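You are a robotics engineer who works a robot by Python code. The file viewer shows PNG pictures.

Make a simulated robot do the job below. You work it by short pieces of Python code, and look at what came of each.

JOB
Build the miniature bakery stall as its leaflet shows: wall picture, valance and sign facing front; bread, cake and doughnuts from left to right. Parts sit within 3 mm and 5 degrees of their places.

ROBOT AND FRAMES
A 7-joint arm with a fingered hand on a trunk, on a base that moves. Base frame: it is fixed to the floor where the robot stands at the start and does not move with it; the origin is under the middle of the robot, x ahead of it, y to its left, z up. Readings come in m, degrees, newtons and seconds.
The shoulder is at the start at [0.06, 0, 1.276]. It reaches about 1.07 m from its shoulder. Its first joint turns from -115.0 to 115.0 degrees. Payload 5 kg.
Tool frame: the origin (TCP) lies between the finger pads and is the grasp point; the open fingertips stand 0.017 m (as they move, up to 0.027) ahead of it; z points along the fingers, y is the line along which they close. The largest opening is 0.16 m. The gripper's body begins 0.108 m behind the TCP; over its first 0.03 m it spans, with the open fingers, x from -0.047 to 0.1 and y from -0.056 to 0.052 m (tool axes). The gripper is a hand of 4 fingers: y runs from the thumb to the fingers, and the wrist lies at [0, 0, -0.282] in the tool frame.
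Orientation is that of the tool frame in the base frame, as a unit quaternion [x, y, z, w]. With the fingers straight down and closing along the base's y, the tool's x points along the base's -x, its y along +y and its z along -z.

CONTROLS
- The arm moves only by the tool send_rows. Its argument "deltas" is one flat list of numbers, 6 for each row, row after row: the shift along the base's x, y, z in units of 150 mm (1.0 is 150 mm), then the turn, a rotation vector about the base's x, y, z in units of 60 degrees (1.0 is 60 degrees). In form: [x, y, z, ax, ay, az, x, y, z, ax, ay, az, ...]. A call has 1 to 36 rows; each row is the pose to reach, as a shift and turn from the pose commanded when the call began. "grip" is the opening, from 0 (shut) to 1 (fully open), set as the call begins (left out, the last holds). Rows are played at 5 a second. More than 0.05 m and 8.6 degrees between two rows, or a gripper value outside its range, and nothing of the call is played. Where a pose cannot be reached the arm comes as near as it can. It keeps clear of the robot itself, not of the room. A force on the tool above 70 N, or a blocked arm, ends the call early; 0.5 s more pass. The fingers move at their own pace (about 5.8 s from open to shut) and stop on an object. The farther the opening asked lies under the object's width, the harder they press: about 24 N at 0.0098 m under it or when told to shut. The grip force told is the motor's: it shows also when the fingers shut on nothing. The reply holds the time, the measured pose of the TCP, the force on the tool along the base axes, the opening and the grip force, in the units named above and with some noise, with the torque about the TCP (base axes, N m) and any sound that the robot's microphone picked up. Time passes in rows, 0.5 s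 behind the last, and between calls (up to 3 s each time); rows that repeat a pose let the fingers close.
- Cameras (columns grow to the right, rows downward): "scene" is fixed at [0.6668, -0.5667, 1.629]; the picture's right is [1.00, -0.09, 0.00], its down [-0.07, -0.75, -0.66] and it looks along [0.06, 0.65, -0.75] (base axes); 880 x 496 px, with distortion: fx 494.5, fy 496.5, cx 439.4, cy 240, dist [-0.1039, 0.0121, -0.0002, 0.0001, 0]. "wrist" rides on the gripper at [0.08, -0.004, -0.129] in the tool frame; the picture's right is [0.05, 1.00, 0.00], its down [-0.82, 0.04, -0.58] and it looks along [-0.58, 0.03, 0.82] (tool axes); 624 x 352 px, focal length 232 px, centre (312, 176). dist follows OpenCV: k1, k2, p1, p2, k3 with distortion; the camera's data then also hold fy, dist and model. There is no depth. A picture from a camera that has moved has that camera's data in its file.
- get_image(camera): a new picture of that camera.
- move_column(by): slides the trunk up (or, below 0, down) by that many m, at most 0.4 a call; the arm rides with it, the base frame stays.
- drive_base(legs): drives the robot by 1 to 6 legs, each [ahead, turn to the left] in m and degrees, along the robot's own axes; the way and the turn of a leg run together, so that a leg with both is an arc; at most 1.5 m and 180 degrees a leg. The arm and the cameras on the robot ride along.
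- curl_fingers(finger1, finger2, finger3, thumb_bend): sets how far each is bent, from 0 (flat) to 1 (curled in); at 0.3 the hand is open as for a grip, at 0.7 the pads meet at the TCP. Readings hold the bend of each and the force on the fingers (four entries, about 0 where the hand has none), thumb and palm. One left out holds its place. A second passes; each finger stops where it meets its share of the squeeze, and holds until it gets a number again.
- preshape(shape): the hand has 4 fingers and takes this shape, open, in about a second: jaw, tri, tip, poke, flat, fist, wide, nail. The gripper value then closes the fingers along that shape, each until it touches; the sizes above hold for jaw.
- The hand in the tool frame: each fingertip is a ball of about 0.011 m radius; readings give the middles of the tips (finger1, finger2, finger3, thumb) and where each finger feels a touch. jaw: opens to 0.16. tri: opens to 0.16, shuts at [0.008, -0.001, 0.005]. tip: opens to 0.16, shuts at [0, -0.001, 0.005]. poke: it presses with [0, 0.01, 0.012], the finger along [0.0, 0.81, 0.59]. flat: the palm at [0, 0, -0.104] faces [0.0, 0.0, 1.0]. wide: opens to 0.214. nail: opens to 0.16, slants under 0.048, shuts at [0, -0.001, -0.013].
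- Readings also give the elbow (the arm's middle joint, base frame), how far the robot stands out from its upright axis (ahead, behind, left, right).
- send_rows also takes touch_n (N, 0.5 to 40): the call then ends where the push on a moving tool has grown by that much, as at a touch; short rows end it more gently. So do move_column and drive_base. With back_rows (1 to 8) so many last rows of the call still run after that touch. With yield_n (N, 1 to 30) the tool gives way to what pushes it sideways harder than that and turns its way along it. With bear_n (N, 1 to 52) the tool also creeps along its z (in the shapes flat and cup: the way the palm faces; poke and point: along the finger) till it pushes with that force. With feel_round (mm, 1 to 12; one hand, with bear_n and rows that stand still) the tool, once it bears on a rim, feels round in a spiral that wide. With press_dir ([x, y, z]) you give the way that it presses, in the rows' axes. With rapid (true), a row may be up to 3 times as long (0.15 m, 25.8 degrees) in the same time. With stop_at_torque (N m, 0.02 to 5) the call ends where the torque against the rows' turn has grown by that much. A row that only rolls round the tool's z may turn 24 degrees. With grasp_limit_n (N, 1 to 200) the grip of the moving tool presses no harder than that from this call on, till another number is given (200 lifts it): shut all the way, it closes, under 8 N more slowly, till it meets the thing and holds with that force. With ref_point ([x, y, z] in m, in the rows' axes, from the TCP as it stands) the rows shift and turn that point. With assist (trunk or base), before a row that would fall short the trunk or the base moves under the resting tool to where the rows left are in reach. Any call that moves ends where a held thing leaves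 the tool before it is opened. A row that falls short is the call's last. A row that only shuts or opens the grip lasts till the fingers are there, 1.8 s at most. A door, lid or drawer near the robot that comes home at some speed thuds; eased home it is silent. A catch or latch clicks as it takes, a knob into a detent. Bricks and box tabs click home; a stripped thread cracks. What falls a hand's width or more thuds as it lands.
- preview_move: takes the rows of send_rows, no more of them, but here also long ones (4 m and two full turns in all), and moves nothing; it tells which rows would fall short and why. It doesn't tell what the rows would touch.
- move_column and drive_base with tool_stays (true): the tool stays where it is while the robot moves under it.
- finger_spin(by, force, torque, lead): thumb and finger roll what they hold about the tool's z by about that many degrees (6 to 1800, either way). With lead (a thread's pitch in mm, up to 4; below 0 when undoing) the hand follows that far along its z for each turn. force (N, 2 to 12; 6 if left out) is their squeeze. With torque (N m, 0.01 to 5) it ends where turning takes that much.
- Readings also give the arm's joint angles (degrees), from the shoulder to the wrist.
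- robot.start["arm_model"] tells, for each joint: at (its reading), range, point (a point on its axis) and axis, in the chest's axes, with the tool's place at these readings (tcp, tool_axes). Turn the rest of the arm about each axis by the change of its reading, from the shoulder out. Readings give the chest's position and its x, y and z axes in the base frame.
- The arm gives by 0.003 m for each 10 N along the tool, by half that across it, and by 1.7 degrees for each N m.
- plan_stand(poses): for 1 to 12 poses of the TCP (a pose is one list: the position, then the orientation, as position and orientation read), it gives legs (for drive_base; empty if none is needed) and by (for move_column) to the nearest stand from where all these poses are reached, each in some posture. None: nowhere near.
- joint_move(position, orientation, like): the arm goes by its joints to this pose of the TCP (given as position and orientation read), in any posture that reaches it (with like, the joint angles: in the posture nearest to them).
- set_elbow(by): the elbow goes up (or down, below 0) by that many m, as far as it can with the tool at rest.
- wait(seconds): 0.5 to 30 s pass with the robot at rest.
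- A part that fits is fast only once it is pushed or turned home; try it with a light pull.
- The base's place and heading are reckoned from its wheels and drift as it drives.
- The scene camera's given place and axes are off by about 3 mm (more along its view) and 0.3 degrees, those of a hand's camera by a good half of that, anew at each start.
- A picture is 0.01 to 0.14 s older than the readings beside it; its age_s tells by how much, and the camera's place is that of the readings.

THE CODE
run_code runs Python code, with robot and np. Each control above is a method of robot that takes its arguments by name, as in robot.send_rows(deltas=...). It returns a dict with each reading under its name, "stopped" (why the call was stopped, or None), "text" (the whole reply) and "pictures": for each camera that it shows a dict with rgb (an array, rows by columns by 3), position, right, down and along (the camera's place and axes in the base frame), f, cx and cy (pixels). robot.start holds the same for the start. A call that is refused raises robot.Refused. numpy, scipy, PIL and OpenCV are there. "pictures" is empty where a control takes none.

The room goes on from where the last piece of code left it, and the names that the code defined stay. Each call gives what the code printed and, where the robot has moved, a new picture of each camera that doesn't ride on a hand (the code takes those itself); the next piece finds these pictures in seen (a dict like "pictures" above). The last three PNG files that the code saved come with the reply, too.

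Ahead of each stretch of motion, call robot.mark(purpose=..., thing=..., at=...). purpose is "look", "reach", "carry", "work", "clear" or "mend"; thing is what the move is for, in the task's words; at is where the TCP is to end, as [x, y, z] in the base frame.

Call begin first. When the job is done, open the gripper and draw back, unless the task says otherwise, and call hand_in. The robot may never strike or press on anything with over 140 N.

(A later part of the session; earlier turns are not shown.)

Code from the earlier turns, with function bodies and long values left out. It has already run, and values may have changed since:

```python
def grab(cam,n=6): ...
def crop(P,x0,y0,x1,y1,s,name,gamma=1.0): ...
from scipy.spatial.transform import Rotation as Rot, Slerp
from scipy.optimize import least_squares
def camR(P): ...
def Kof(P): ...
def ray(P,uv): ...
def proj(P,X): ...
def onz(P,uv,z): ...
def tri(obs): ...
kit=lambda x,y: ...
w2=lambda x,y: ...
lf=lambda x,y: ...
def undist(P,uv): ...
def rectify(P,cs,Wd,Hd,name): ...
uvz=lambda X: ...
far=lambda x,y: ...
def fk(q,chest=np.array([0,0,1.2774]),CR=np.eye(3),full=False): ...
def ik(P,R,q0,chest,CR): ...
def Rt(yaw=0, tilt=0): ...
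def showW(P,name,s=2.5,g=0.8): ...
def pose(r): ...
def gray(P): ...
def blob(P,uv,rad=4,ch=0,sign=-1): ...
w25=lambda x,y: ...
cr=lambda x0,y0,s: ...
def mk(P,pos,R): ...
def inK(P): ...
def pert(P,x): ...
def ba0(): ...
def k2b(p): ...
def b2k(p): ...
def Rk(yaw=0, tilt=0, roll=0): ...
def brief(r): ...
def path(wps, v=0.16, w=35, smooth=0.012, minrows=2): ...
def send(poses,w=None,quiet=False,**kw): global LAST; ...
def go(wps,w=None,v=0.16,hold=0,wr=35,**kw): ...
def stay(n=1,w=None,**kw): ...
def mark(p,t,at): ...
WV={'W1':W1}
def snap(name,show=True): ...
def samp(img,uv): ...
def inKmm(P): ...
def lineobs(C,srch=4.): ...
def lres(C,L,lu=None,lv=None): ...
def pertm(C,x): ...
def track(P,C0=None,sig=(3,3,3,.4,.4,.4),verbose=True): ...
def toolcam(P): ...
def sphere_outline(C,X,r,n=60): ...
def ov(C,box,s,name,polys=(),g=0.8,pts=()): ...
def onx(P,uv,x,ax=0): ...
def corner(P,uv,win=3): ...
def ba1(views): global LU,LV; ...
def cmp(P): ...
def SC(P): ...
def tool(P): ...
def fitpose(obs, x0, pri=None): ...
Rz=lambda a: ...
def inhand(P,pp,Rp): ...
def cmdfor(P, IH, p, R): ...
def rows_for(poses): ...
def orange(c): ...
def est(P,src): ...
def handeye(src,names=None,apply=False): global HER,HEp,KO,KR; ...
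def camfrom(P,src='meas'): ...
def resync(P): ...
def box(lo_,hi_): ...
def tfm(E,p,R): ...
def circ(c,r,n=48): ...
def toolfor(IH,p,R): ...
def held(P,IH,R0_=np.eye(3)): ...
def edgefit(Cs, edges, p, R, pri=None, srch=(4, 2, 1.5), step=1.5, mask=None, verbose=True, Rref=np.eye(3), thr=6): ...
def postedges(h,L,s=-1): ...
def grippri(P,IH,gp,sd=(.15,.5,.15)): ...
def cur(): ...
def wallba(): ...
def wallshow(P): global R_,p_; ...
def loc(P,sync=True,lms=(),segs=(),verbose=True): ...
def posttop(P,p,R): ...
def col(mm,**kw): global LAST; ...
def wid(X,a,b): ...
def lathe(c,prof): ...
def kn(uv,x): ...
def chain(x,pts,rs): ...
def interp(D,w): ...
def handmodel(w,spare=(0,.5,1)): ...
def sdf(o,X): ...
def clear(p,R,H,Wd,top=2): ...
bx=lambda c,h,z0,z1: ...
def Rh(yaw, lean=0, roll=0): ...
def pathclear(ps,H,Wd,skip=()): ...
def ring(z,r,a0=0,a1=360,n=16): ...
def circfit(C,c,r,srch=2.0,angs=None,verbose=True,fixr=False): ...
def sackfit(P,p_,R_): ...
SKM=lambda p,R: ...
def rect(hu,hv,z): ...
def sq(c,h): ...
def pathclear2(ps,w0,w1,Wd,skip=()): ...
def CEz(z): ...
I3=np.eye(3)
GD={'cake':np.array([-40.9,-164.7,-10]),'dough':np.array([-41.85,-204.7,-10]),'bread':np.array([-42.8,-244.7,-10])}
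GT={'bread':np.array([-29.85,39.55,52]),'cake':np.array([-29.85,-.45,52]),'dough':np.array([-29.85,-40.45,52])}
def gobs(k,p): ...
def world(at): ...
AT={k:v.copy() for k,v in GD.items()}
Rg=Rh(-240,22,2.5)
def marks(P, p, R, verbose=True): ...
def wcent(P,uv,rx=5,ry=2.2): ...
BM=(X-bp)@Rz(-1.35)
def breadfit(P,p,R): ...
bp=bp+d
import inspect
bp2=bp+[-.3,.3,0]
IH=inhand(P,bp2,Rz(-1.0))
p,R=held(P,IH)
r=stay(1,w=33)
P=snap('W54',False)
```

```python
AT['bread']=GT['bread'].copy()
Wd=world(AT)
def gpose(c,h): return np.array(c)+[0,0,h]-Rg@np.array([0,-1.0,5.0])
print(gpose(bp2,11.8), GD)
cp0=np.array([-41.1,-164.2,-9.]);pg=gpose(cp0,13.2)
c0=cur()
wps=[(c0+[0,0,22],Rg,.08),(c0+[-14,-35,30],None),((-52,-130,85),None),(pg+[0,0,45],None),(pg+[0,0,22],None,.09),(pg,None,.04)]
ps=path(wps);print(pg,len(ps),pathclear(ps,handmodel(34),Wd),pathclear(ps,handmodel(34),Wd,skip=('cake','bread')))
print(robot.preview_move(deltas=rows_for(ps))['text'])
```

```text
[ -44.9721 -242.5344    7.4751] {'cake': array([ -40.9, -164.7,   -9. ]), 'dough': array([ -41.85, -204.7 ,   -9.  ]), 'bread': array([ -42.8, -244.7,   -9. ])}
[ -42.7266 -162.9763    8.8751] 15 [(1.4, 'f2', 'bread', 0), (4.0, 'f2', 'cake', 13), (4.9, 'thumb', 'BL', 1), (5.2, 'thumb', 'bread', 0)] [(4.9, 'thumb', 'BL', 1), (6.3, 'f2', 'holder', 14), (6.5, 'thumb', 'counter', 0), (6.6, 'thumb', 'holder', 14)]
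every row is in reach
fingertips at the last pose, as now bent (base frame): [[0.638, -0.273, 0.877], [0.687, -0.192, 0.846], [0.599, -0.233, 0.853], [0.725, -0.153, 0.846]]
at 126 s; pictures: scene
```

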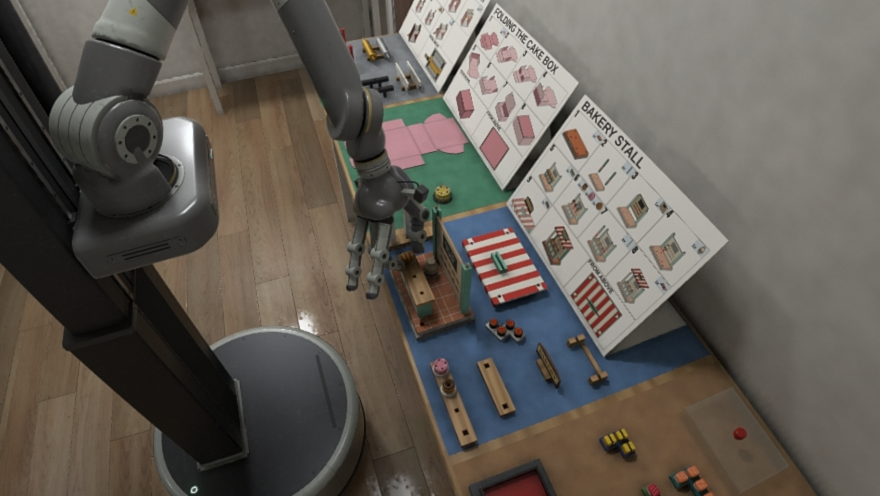

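```python
pg=pg+[.5,0,0]
wps=[(c0+[-1,-.5,22],Rg,.08),(c0+[-14,-35,30],None),((-52,-130,85),None),(pg+[0,0,45],None),(pg+[0,0,22],None,.09),(pg+[0,0,.5],None,.04)]
mark('reach','cake',pg)
go(wps,w=36.5)
P=snap('W55',False);loc(P)
c1,r1=circfit(P['C'],cp0+[0,0,16],12.5)
c2,r2=circfit(P['C'],cp0+[0,0,2],14,angs=np.arange(-120,20,5),fixr=True)
ov(P['C'],(250,90,380,220),8,'a.png',[circ(c1,r1),(circ(c2,r2),1)])
print(gpose(np.r_[c1[:2],-9],13.2)-cur(), Rg.T@(gpose(np.r_[c1[:2],-9],13.2)-cur()))
```

```text
t 129.8 K [ -41.3 -163.    10.6] cmd [ -42.2 -163.     9.4] drot [ 0.04  0.01 -0.25] F [-0.8  0.3  0.6] Tq [0.01 0.02 0.02] w 0.0367 ff 0.0 stop None
   tips [[-0.4, 29.3, 5.9], [-0.3, -31.1, 3.5]] fF [0.1, 0.0, 0.0, 0.1, 0.1, 0.0] q [-6.7, 54.7, -43.5, 124.8, 105.5, 21.9, 17.0] chz 1.2276 {"joints allow a turn about the tool's z of": [210.0, -200.0]}
W55 cam in tool [  79.8   -2.9 -127.6] in cmd [  80.8   -3.5 -128.5]
nL 51 d [ 0.14 -0.19 -0.2   0.01 -0.02 -0.03] {}
vis [ -41.1 -163.3    9.8] | cam [-1.6  2.7 -0.8] [ 0.2  -0.02  0.09] | meas [-0.2  0.4  0.7] [ 0.02  0.01 -0.01] | cmd [-1.1  0.4 -0.5] [-0.03 -0.01  0.24] | fk [-0.2 -0.1 -0.3] [-0.03  0.04  0.07]
circ [ -40.12 -164.98    7.  ] r 13.0 med res 0.22
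circ [ -41.85 -163.48   -7.  ] r 14.0 med res 0.18
[-0.6531 -0.4268 -0.9593] [-0.3318  0.7364  0.9363]
at 130 s; pictures: scene, a.png
```

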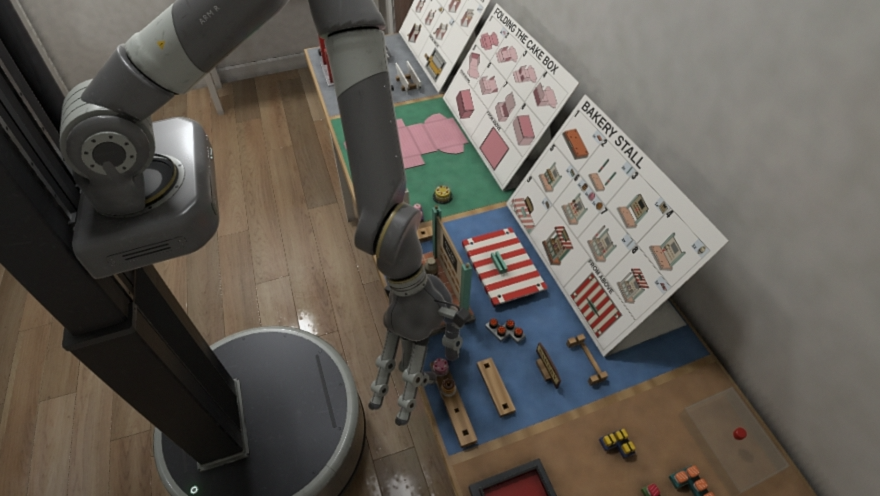

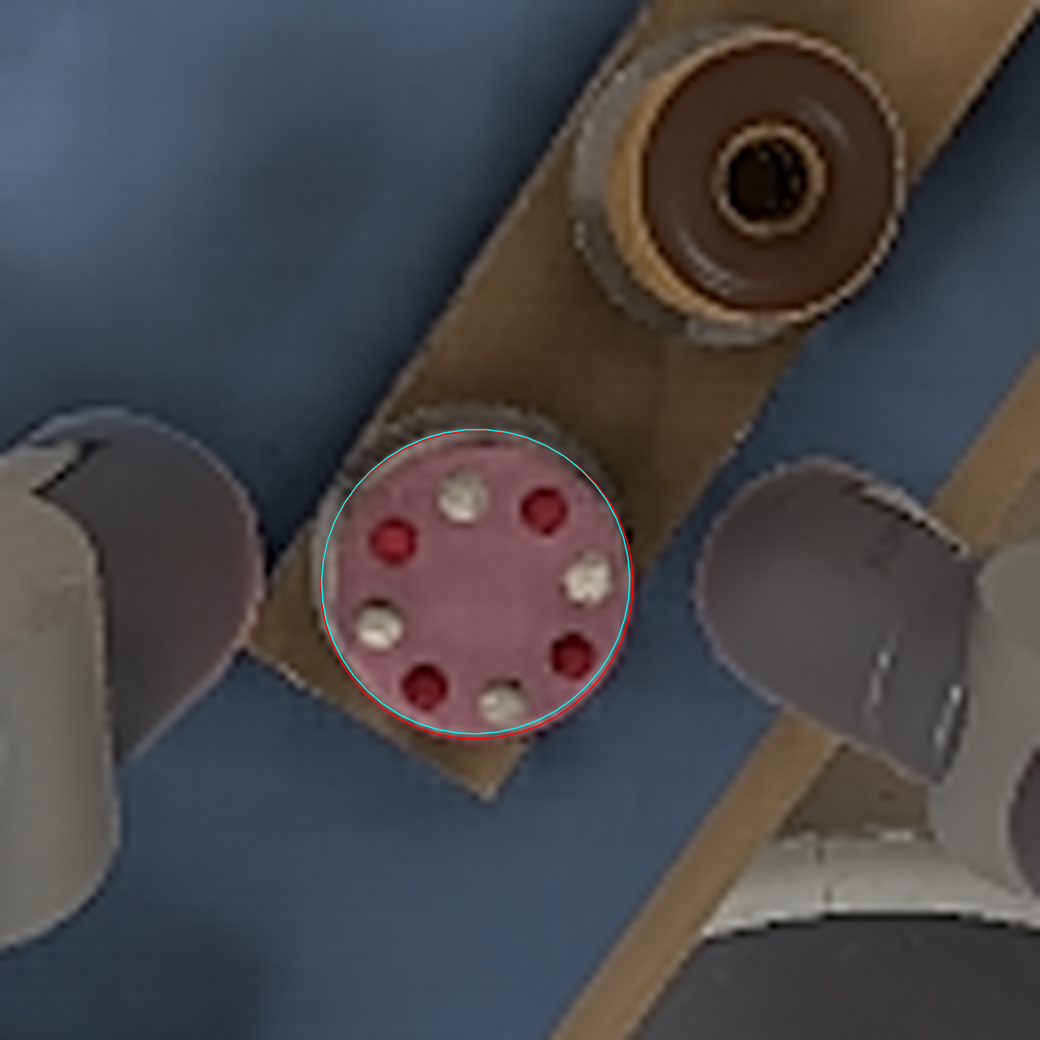

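```python
def dotc(P,uv,bg,rad=4.2):
    uv=np.array(uv,float)
    X,Y=np.meshgrid(np.arange(-rad,rad+.01,.25),np.arange(-rad,rad+.01,.25));m=np.hypot(X,Y)<=rad
    ch=lambda a:a[...,1]/(a[...,0]+1e-6)
    for it in range(6):
        a=samp(P['fl'],np.stack([X+uv[0],Y+uv[1]],-1));d=abs(ch(a)-bg);w=np.clip(d/np.percentile(d[m],85)-.3,0,.5)*m
        uv=uv+[(w*X).sum()/w.sum(),(w*Y).sum()/w.sum()]
    return uv
f=cr(250,90,8)
q0=[f(*x) for x in[(463,497),(543,511),(588,580),(571,657),(501,703),(425,687),(379,626),(393,541)]]
a=samp(P['fl'],np.mean(q0,0)[None,None]);bg=float(a[...,1]/a[...,0])
uv=np.array([dotc(P,q,bg) for q in q0])
X=np.array([onz(P['C'],q,-9+17.5) for q in uv]);print(X.mean(0),X[::2].mean(0),X[1::2].mean(0),np.hypot(*(X-X.mean(0))[:,:2].T).round(2),np.degrees(np.arctan2(*(X-X.mean(0))[:,1::-1].T)).round(1))
cp=np.r_[X.mean(0)[:2],-9];CM=(X-cp)@Rz(-1.35)
def cakefit(P,p,R):
    a=samp(P['fl'],proj(P['C'],p+R@np.array([0,0,16.]))[None,None]);bg=float(a[...,1]/a[...,0])
    uv=np.array([dotc(P,proj(P['C'],p+R@m),bg) for m in CM]);Xm=p+CM@R.T;X=np.array([onz(P['C'],q,x[2]) for q,x in zip(uv,Xm)]);d=X-Xm
    a=Xm-Xm.mean(0);b=X-X.mean(0);print('top shift',d.mean(0).round(2),'sd',d.std(0).round(2),'yaw',np.degrees(np.cross(a,b)[:,2].sum()/(a*b).sum()).round(1),'scale',((a*b).sum()/(a*a).sum()).round(3));return d.mean(0)
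cakefit(P,cp,Rz(-1.35))
cd,rd=circfit(P['C'],[-41.9,-204.4,-9+16.5],3.4,srch=1.2)
ov(P['C'],(250,90,380,220),8,'a.png',[circ(cp+[0,0,16],12.5),(circ(cp+[0,0,2],14),1),circ(cd,rd),(circ(np.r_[cd[:2],-7],14),1)])
print(Rg.T@(gpose(cp,13.2)-cur()))
```

```text
[ -40.9823 -164.4656    8.5   ] [ -41.0649 -164.3159    8.5   ] [ -40.8997 -164.6153    8.5   ] [8.81 8.98 8.89 8.76 9.14 8.67 8.96 8.94] [ -46.4  -91.  -136.4  179.7  132.9   88.    45.7   -2.1]
top shift [ 0. -0.  0.] sd [0. 0. 0.] yaw -0.0 scale 1.0
circ [ -42.17 -205.04    7.5 ] r 3.39 med res 0.06
[-1.1558  1.222   0.6262]
at 130 s; pictures: a.png
```

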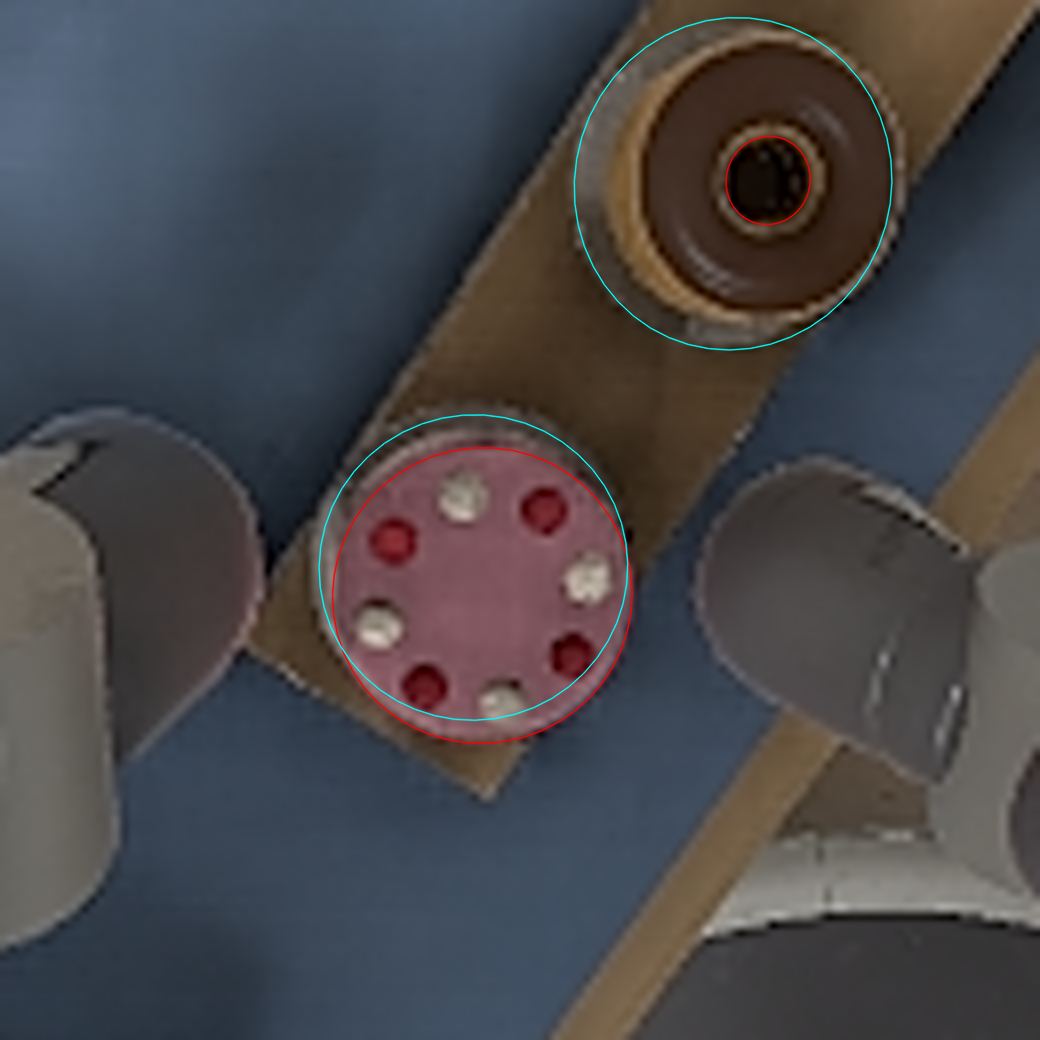

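```python
r=stay(3,w=0,grasp_limit_n=8);print(r.get('touch'))
P=snap('W56',False);loc(P)
d=cakefit(P,cp,Rz(-1.35))
ov(P['C'],(250,90,380,220),8,'a.png',[circ(cp+[0,0,16],12.5)])
```

```text
t 131.9 K [ -41.7 -162.4   10.3] cmd [ -41.1 -163.3    9.8] drot [ 0.02  0.01 -0.01] F [ 0.   0.1 -0.9] Tq [-0.   -0.01 -0.01] w 0.0221 ff 8.2 stop None
   tips [[-0.3, 21.1, 6.2], [-0.1, -22.4, 3.9]] fF [0.0, 6.2, 0.0, 0.0, 6.6, 0.1] q [-6.8, 54.8, -43.5, 124.9, 105.7, 22.0, 16.8] chz 1.2276 {'mean force': [0.21, 0.2, 0.03], 'touch': [None, [0.0011, 0.0133, 0.0045], None, [-0.0015, -0.0104, 0.0034]], "joints allow a turn about the tool's z of": [210.0, -200.0]}
[None, [0.0011, 0.0133, 0.0045], None, [-0.0015, -0.0104, 0.0034]]
W56 cam in tool [  79.8   -2.8 -127.7] in cmd [  79.    -2.8 -128.4]
nL 57 d [ 0.28 -0.34 -0.04 -0.03 -0.02  0.01] {}
vis [ -41.4 -162.8    9.4] | cam [-1.7  2.6 -0.6] [ 0.19 -0.04  0.05] | meas [-0.2  0.4  0.9] [ 0.03 -0.02 -0.07] | cmd [ 0.3 -0.5  0.4] [ 0.01 -0.03 -0.07] | fk [-0.4  0.5 -0.8] [0.03 0.06 0.05]
top shift [-1.09 -0.25  0.  ] sd [0.28 0.16 0.  ] yaw 1.1 scale 1.011
at 132 s; pictures: scene, a.png
```

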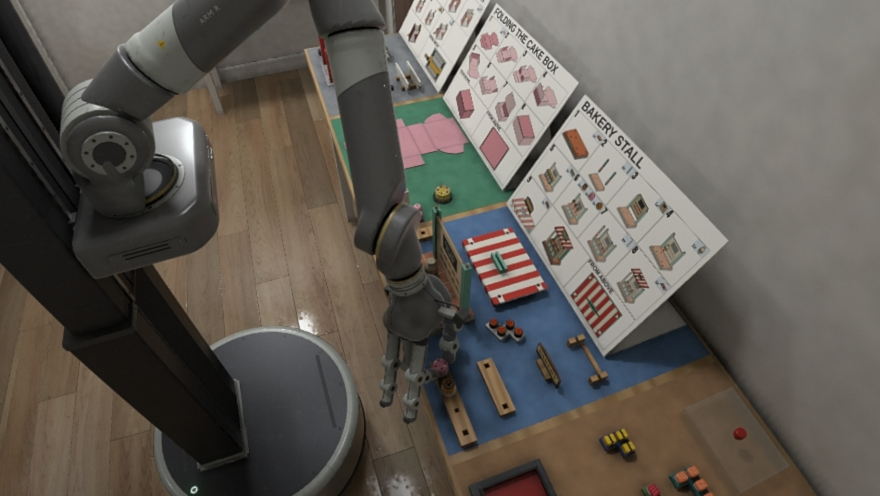

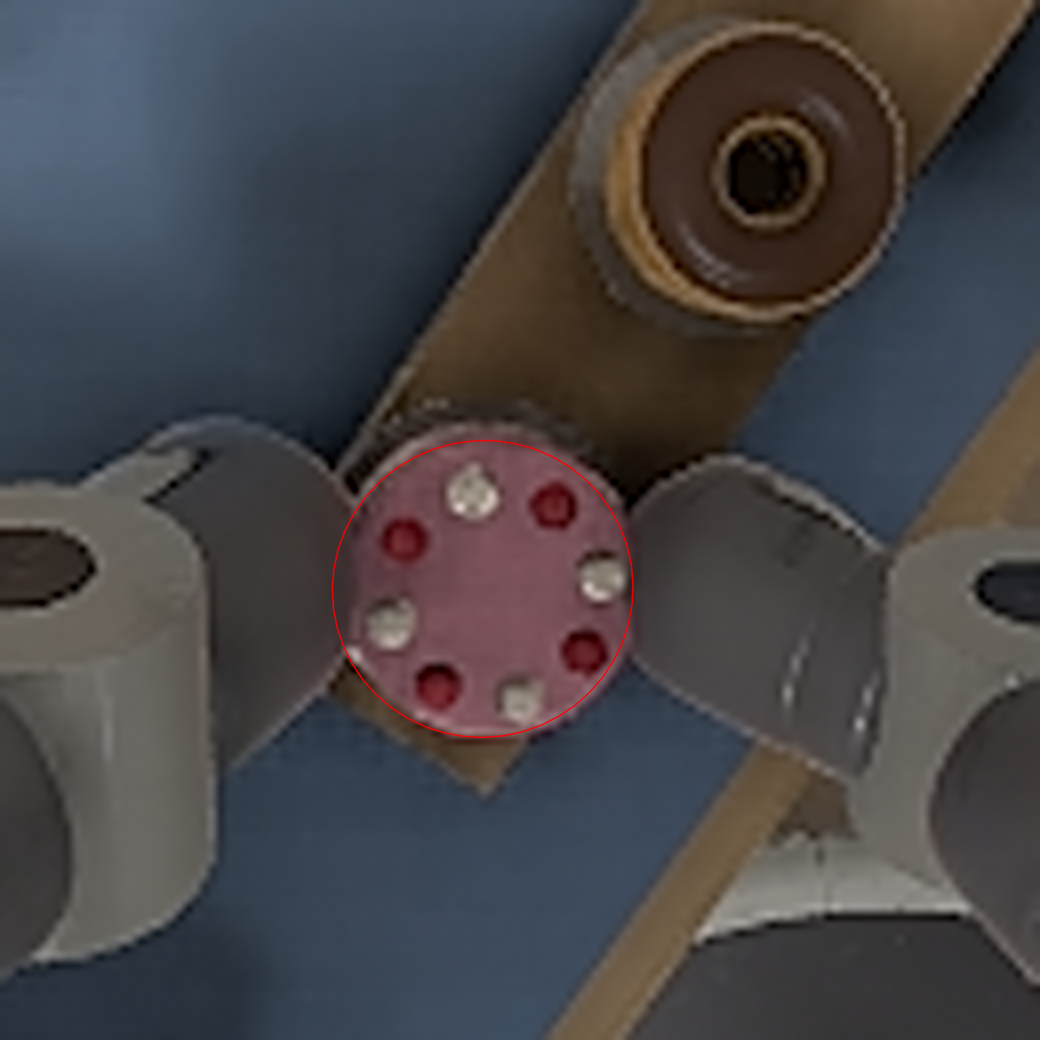

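```python
IH=inhand(P,cp+d*.8,Rz(-.6))
pt,Rt_=toolfor(IH,GT['cake'],I3)
mark('carry','cake',pt)
col(11)
P=snap('W57',False);loc(P)
p,R=held(P,IH);d=cakefit(P,p,R)
ov(P['C'],(280,130,345,195),15,'a.png',[circ(p+d+[0,0,16],12.5),(circ(p+[0,0,1],14),1)],g=.6)
ov(WV['W55']['C'],(280,130,345,195),15,'b.png',[circ(cp+[0,0,16],12.5),(circ(cp+[0,0,1],14),1)],g=.6)
```

```text
t 132.8 K [ -42.  -162.4   19.4] cmd [ -41.4 -162.8   20.4] drot [ 0.01 -0.01  0.03] F [ 0.1 -0.1 -0.2] Tq [-0.01  0.02 -0.02] w 0.0221 ff 8.2 stop None
   tips [[-0.3, 21.1, 6.2], [-0.1, -22.4, 3.9]] fF [0.0, 6.6, 0.0, 0.0, 6.4, 0.0] q [-6.8, 55.1, -43.5, 124.8, 106.1, 22.1, 16.6] chz 1.2406 {'touch': [None, [0.001, 0.0129, 0.006], None, [-0.0007, -0.0107, 0.0039]]}
W57 cam in tool [  80.3   -5.1 -129.1] in cmd [  79.3   -4.9 -128.4]
nL 53 d [ 0.34  0.39  0.1  -0.01 -0.02 -0.01] {}
vis [ -41.2 -162.8   19.9] | cam [-0.1  4.1 -0.6] [ 0.26 -0.08  0.1 ] | meas [-0.8  0.4 -0.5] [ 0.03 -0.01  0.06] | cmd [-0.3 -0.   0.5] [0.01 0.   0.02] | fk [-0.  -1.2  0.3] [-0.01  0.06 -0.03]
held at [ -41.59 -164.67    1.48] [-0.01 -0.   -0.62]
top shift [-0.3  -0.06 -0.  ] sd [0.33 0.16 0.  ] yaw 0.6 scale 1.021
at 133 s; pictures: scene, a.png, b.png
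```

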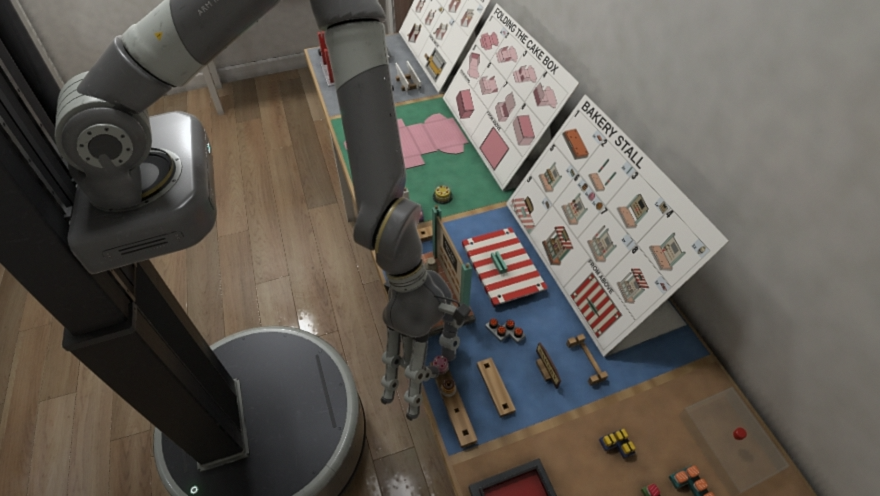

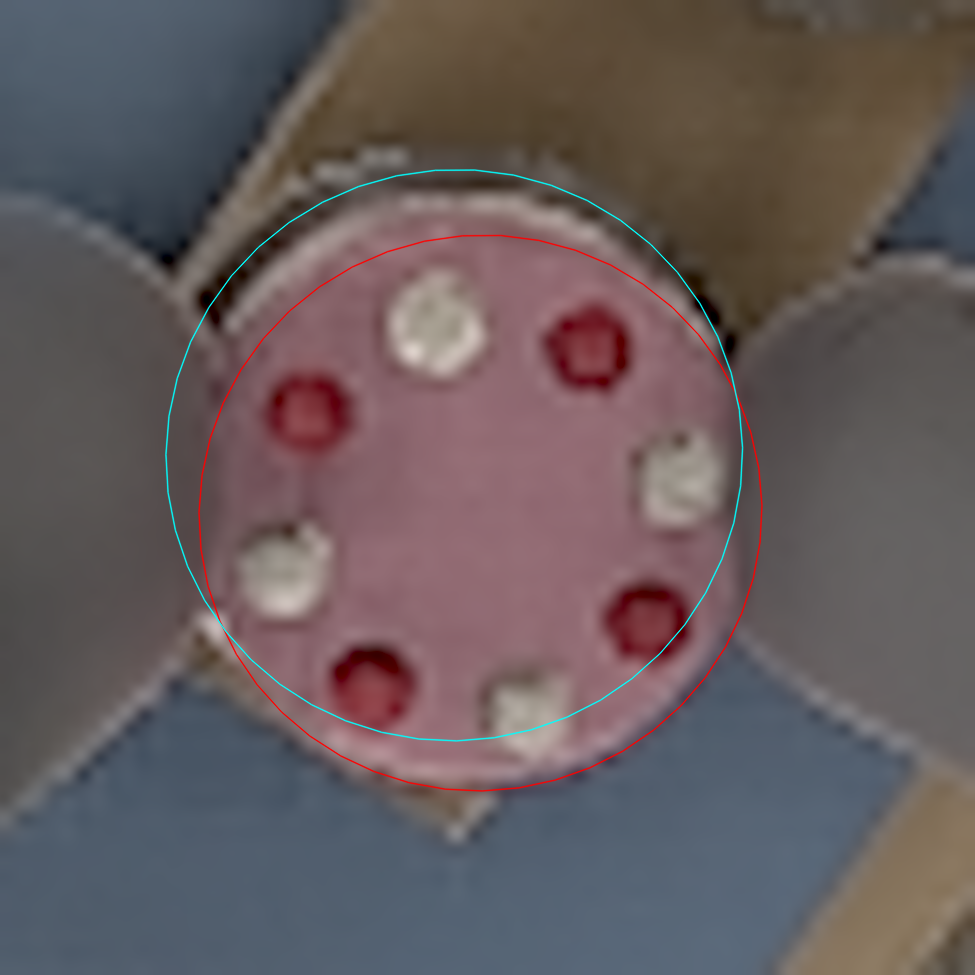

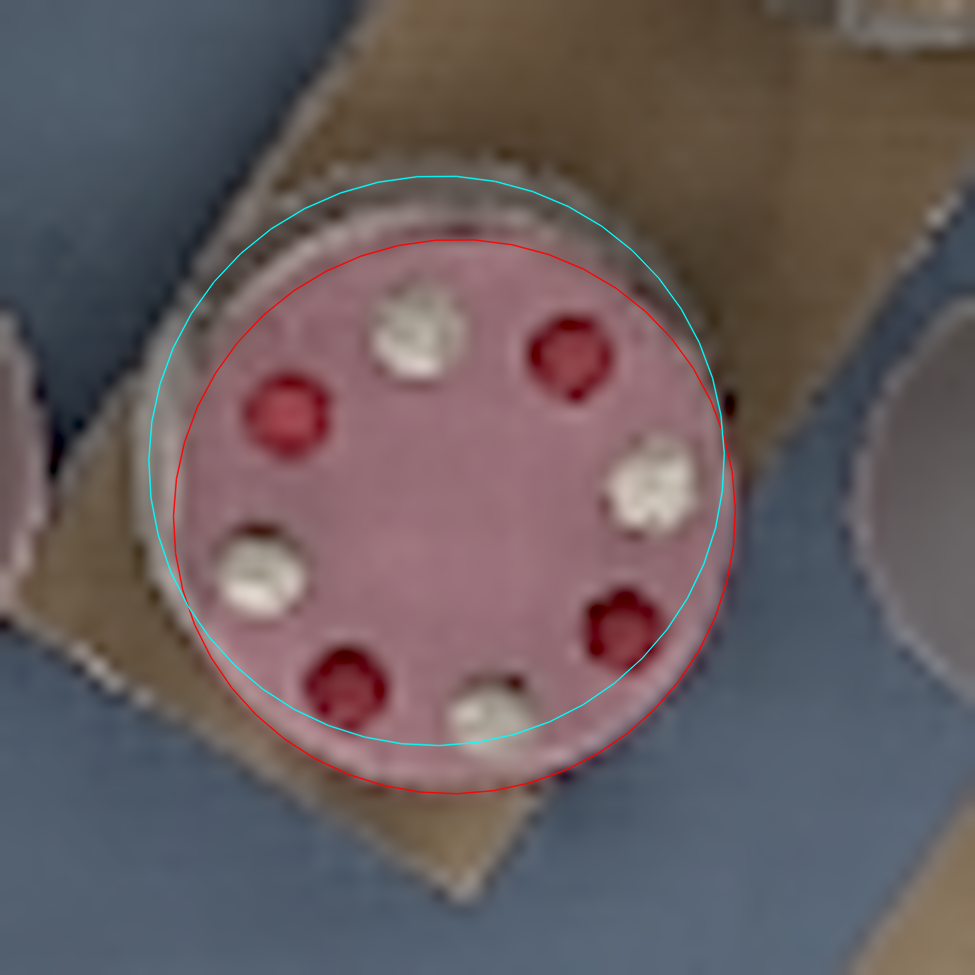

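```python
Rc=Rot.from_rotvec(np.radians([.5,-1.8,0])).as_matrix()@Rz(-.3)
IH=inhand(P,p+d+[0,0,17.5]-Rc@[0,0,17.5],Rc)
pt,Rt_=toolfor(IH,GT['cake']+[0,0,10],I3)
Wd=world({k:AT[k] for k in('bread','dough')})
wps=[(cur()+[-3,3,35],None),((pt[0]-15,-115,pt[2]+12),Rt_),((pt[0]-10,-30,pt[2]+14),Rt_),(pt+[0,0,8],Rt_,.08),(pt,Rt_,.04)]
ps=path(wps);cl=pathclear(ps,handmodel(23),Wd);print(pt,cl)
assert cl[0][0]>3
go(wps)
P=snap('W58',False);loc(P,lms=['gdough','FL','FR'])
p,R=held(P,IH);cakefit(P,p,R);breadfit(P,GT['bread'],I3)
ov(P['C'],(230,80,400,240),7,'a.png',[circ(GT[k],3.3) for k in ('dough',)]+[(circ(GT['bread']+[0,0,1],14),1)])
```

```text
[-29.1092   1.4914  80.3745] [(7.1, 'thumb', 'wall', 10), (8.3, 'thumb', 'BL', 9), (10.1, 'thumb', 'bread', 10), (13.9, 'f2', 'dough', 0)]
t 135.3 K [-30.3   1.8  81.1] cmd [-29.1   1.5  80.4] drot [-0.14  0.08  0.04] F [0.5 0.8 0.2] Tq [ 0.03 -0.05 -0.05] w 0.0222 ff 8.4 stop None
   tips [[-0.3, 21.1, 6.2], [-0.1, -22.4, 3.9]] fF [0.0, 6.8, 0.0, 0.0, 6.7, 0.1] q [-39.6, 46.8, -52.9, 134.3, 68.5, 17.9, 72.6] chz 1.2406 {'touch': [None, [0.0007, 0.0128, 0.0056], None, [-0.0013, -0.0118, 0.0043]], "joints allow a turn about the tool's z of": [110.0, -360.0]}
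W58 cam in tool [  79.3   -4.2 -128.5] in cmd [  78.5   -3.6 -129.5]
nL 188 d [ 0.45  0.28  0.22 -0.    0.02  0.05] {'gdough': [-0.1, 0.3], 'FL': [0.6, 1.1]}
vis [-29.5   2.   81.1] | cam [-1.1  3.7 -1.1] [ 0.27 -0.2  -0.02] | meas [-0.7 -0.1 -0.1] [ 0.   -0.04 -0.15] | cmd [ 0.4 -0.5 -0.8] [ 0.14 -0.12 -0.19] | fk [-0.  -0.4 -0.4] [ 0.   -0.    0.05]
held at [-30.32   0.    62.77] [-0.14  0.12  0.19]
top shift [0.15 0.06 0.  ] sd [0.23 0.07 0.  ] yaw -0.0 scale 1.013
top shift [0.72 1.   0.  ] sd [1.83 0.86 0.  ] yaw 5.2 scale 1.169
at 135 s; pictures: scene, a.png
```

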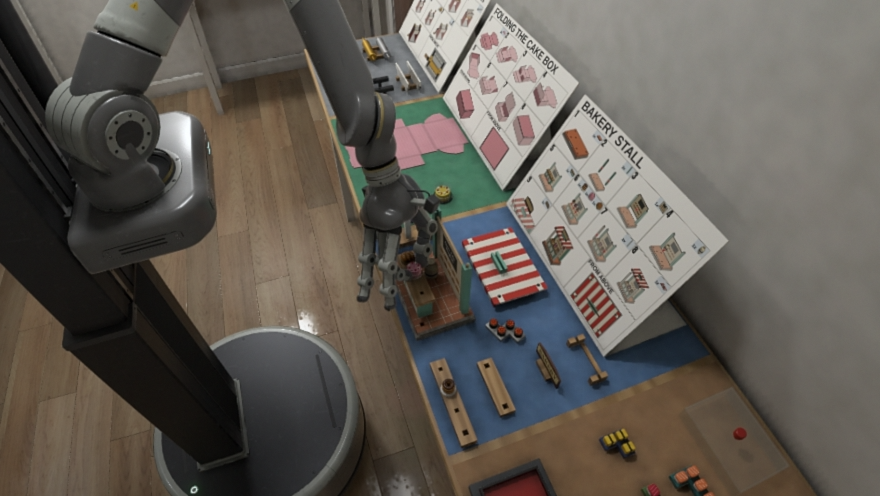

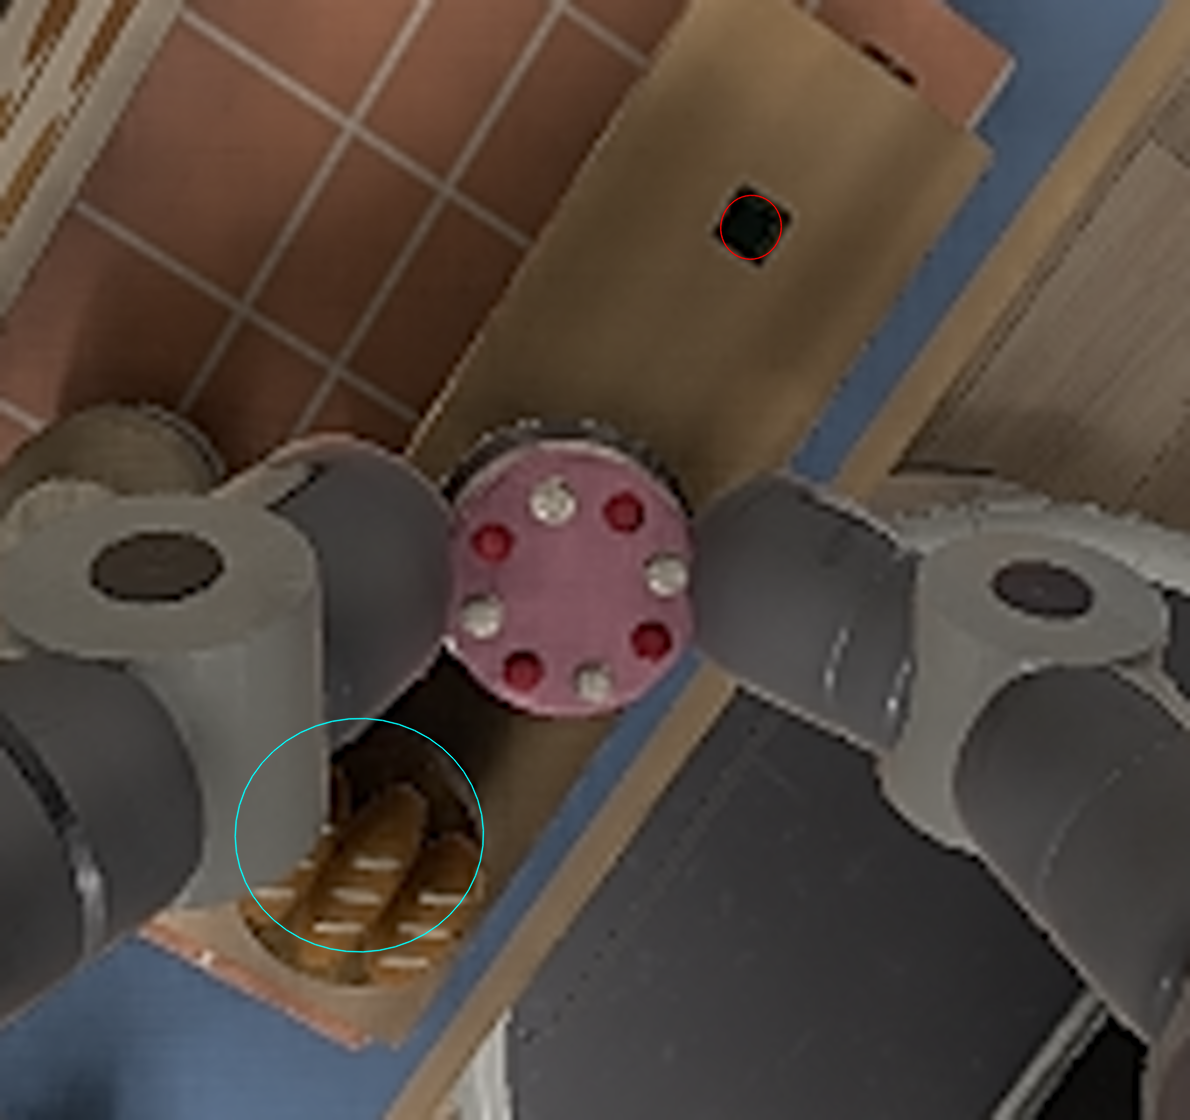

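```python
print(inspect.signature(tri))
for m in BM:
    X=GT['bread']+m;Cs=[WV[k] for k in('W54','W58')]
    q=[wcent(W,proj(W['C'],X)) for W in Cs]
    s=least_squares(lambda x:np.concatenate([proj(W['C'],x)-u for W,u in zip(Cs,q)]),X);print((s.x-X).round(1),end=' ')
print()
r=col(-10.9,touch_n=4.5);print(r.get('touch'))
P=snap('W59',False);loc(P,lms=['gdough'])
p,R=held(P,IH);cakefit(P,p,R)
ov(P['C'],(230,80,400,240),7,'a.png',[circ(GT[k],3.3) for k in ('dough',)]+[(circ(GT['cake']+[0,0,16],12.5),1)])
```

```text
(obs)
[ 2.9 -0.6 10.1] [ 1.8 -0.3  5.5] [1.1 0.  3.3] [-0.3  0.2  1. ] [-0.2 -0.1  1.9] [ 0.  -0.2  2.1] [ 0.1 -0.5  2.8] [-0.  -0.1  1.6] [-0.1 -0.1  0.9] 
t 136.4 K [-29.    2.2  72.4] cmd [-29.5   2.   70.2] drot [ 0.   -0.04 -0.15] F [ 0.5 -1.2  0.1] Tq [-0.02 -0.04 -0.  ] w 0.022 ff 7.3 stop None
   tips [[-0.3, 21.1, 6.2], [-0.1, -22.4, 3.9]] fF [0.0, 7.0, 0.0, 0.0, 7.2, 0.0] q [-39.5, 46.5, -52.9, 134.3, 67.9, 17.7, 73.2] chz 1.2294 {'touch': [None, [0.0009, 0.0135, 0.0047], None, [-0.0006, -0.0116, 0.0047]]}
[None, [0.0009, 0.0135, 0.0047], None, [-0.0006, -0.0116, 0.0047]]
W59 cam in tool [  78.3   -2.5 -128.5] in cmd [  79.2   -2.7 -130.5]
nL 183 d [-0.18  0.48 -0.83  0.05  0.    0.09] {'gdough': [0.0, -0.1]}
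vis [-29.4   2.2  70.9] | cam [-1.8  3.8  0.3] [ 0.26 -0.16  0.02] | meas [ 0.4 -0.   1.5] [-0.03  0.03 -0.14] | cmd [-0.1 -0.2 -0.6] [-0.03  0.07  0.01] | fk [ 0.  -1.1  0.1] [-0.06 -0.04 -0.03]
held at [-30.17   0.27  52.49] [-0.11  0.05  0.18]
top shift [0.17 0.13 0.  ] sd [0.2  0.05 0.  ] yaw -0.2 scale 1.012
at 136 s; pictures: scene, a.png
```

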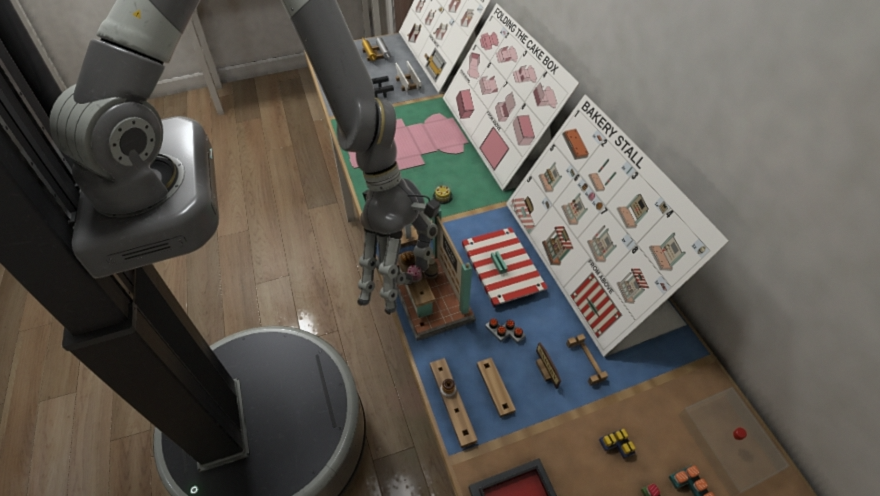

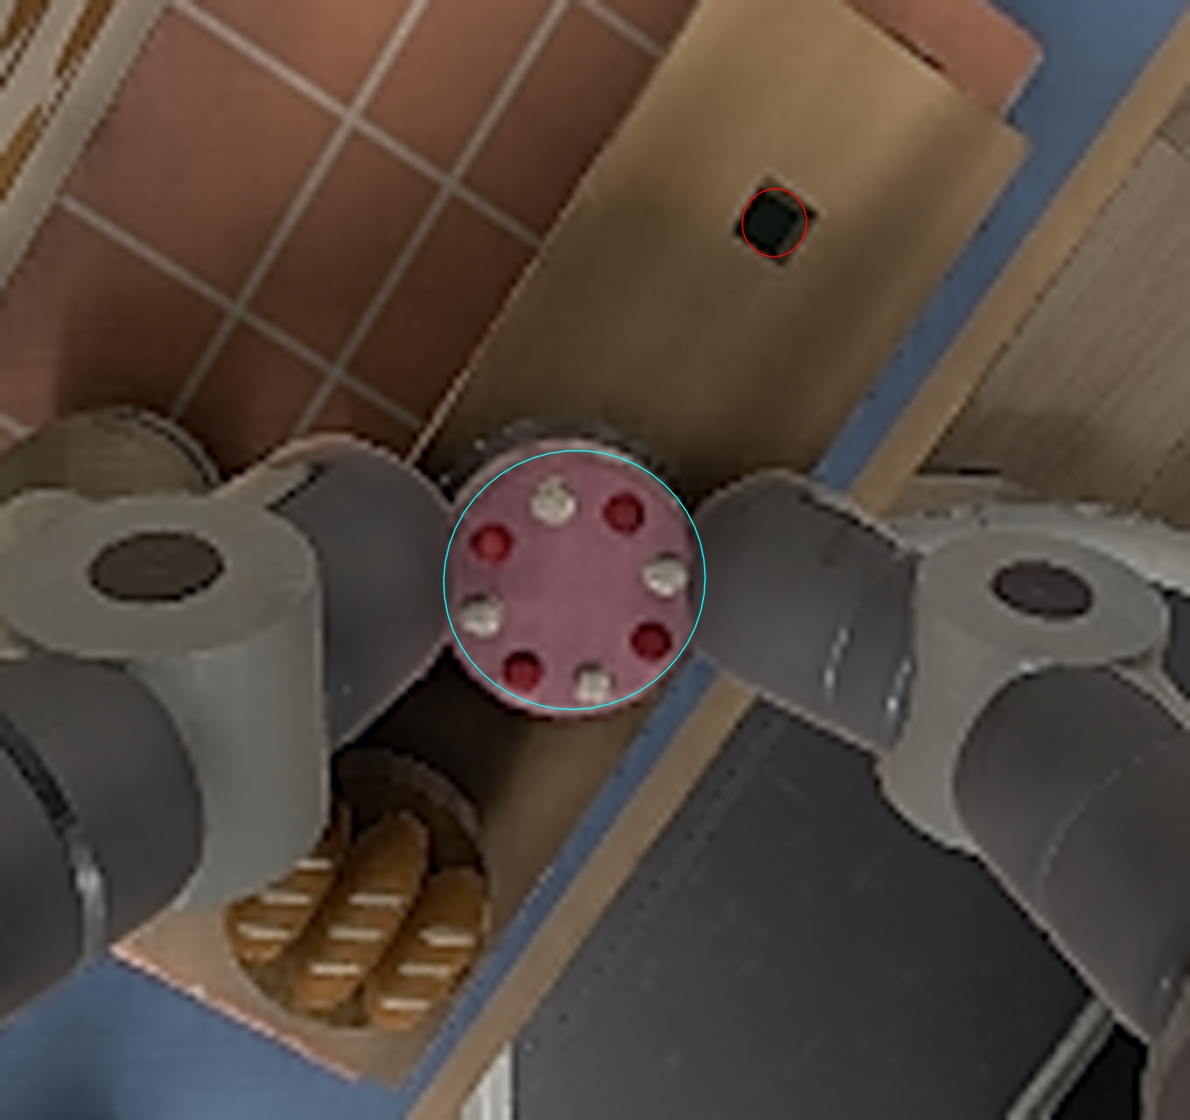

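```python
mark('clear','cake',cur()+[0,0,30])
r=stay(1,w=33);AT['cake']=GT['cake'].copy()
P=snap('W60',False);loc(P,lms=['gdough'])
cakefit(P,GT['cake'],I3)
def marks3(names,p,R):
    o=[]
    for m in BM:
        X=p+R@m;Cs=[WV[k] for k in names]
        q=[wcent(W,proj(W['C'],X),rx=5*150/np.linalg.norm(W['C']['position']-X),ry=2.2*150/np.linalg.norm(W['C']['position']-X)) for W in Cs]
        s=least_squares(lambda x:np.concatenate([proj(W['C'],x)-u for W,u in zip(Cs,q)]),X);o.append(s.x-X)
    return np.array(o)
print(marks3(('W54','W60'),GT['bread'],I3).round(1).T)
for k in('W43','W44','W45','W46'):
    if 'C' in WV[k]: print(k,WV[k]['C']['position'].round(0),proj(WV[k]['C'],bp+[0,0,17]).round(0))
print(BM.round(1).T)
ov(P['C'],(230,80,400,240),7,'a.png',[circ(GT['bread']+[0,0,1],14)]+[(circ(GT['cake']+[0,0,16],12.5),1)],pts=list(GT['bread']+BM),g=.6)
ov(SC(P),(380,230,450,300),14,'b.png',[],pts=[GT['bread']+[0,0,17.5],GT['cake']+[0,0,16]],g=.6)
```

```text
t 137.9 K [-29.2   2.3  69.4] cmd [-29.4   2.2  70.9] drot [-0.03  0.03 -0.14] F [-0.9  0.1  0.3] Tq [-0.01 -0.02 -0.04] w 0.033 ff 0.1 stop None
   tips [[-0.7, 26.1, 5.9], [0.1, -28.9, 4.9]] fF [0.0, 0.0, 0.0, 0.0, 0.0, 0.0] q [-39.3, 46.5, -52.6, 134.3, 68.2, 17.6, 73.0] chz 1.2295 {'mean force': [-0.09, 0.07, 0.77], "joints allow a turn about the tool's z of": [110.0, -360.0]}
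W60 cam in tool [  79.4   -2.9 -128.7] in cmd [  78.9   -3.3 -127.3]
nL 179 d [0.09 0.03 0.28 0.08 0.03 0.05] {'gdough': [0.0, -0.3]}
vis [-29.4   2.3  69.9] | cam [-1.1  3.2 -1.3] [ 0.14 -0.18 -0.03] | meas [ 0.2  0.  -0.5] [-0.12 -0.02 -0.11] | cmd [-0. -0.  1.] [-0.09 -0.05  0.04] | fk [-0.2 -0.5 -0.1] [-0.05 -0.05 -0.  ]
top shift [-0.28  0.36  0.  ] sd [0.1  0.08 0.  ] yaw 0.3 scale 1.004
[[-0.2 -0.1  0.  -0.4 -0.1 -0.2 -0.1  0.4  0.2]
 [-0.1 -0.   0.2  0.1 -0.2 -0.1 -0.4 -0.3 -0.3]
 [ 2.7  2.1  2.   1.2  2.1  1.9  2.5  2.6  2.5]]
W43 [ 39.  -8. 181.] [614. 181.]
W44 [ -23. -263.  182.] [307. 157.]
W45 [ -21. -263.  158.] [309. 166.]
W46 [ -20. -263.  154.] [311. 165.]
[[ 7.9  8.   7.8  0.3 -0.   0.1 -7.7 -8.3 -8.1]
 [-3.9  0.   4.  -3.9 -0.1  4.1 -4.  -0.2  4. ]
 [17.5 17.5 17.5 17.5 17.5 17.5 17.5 17.5 17.5]]
at 138 s; pictures: scene, a.png, b.png
```

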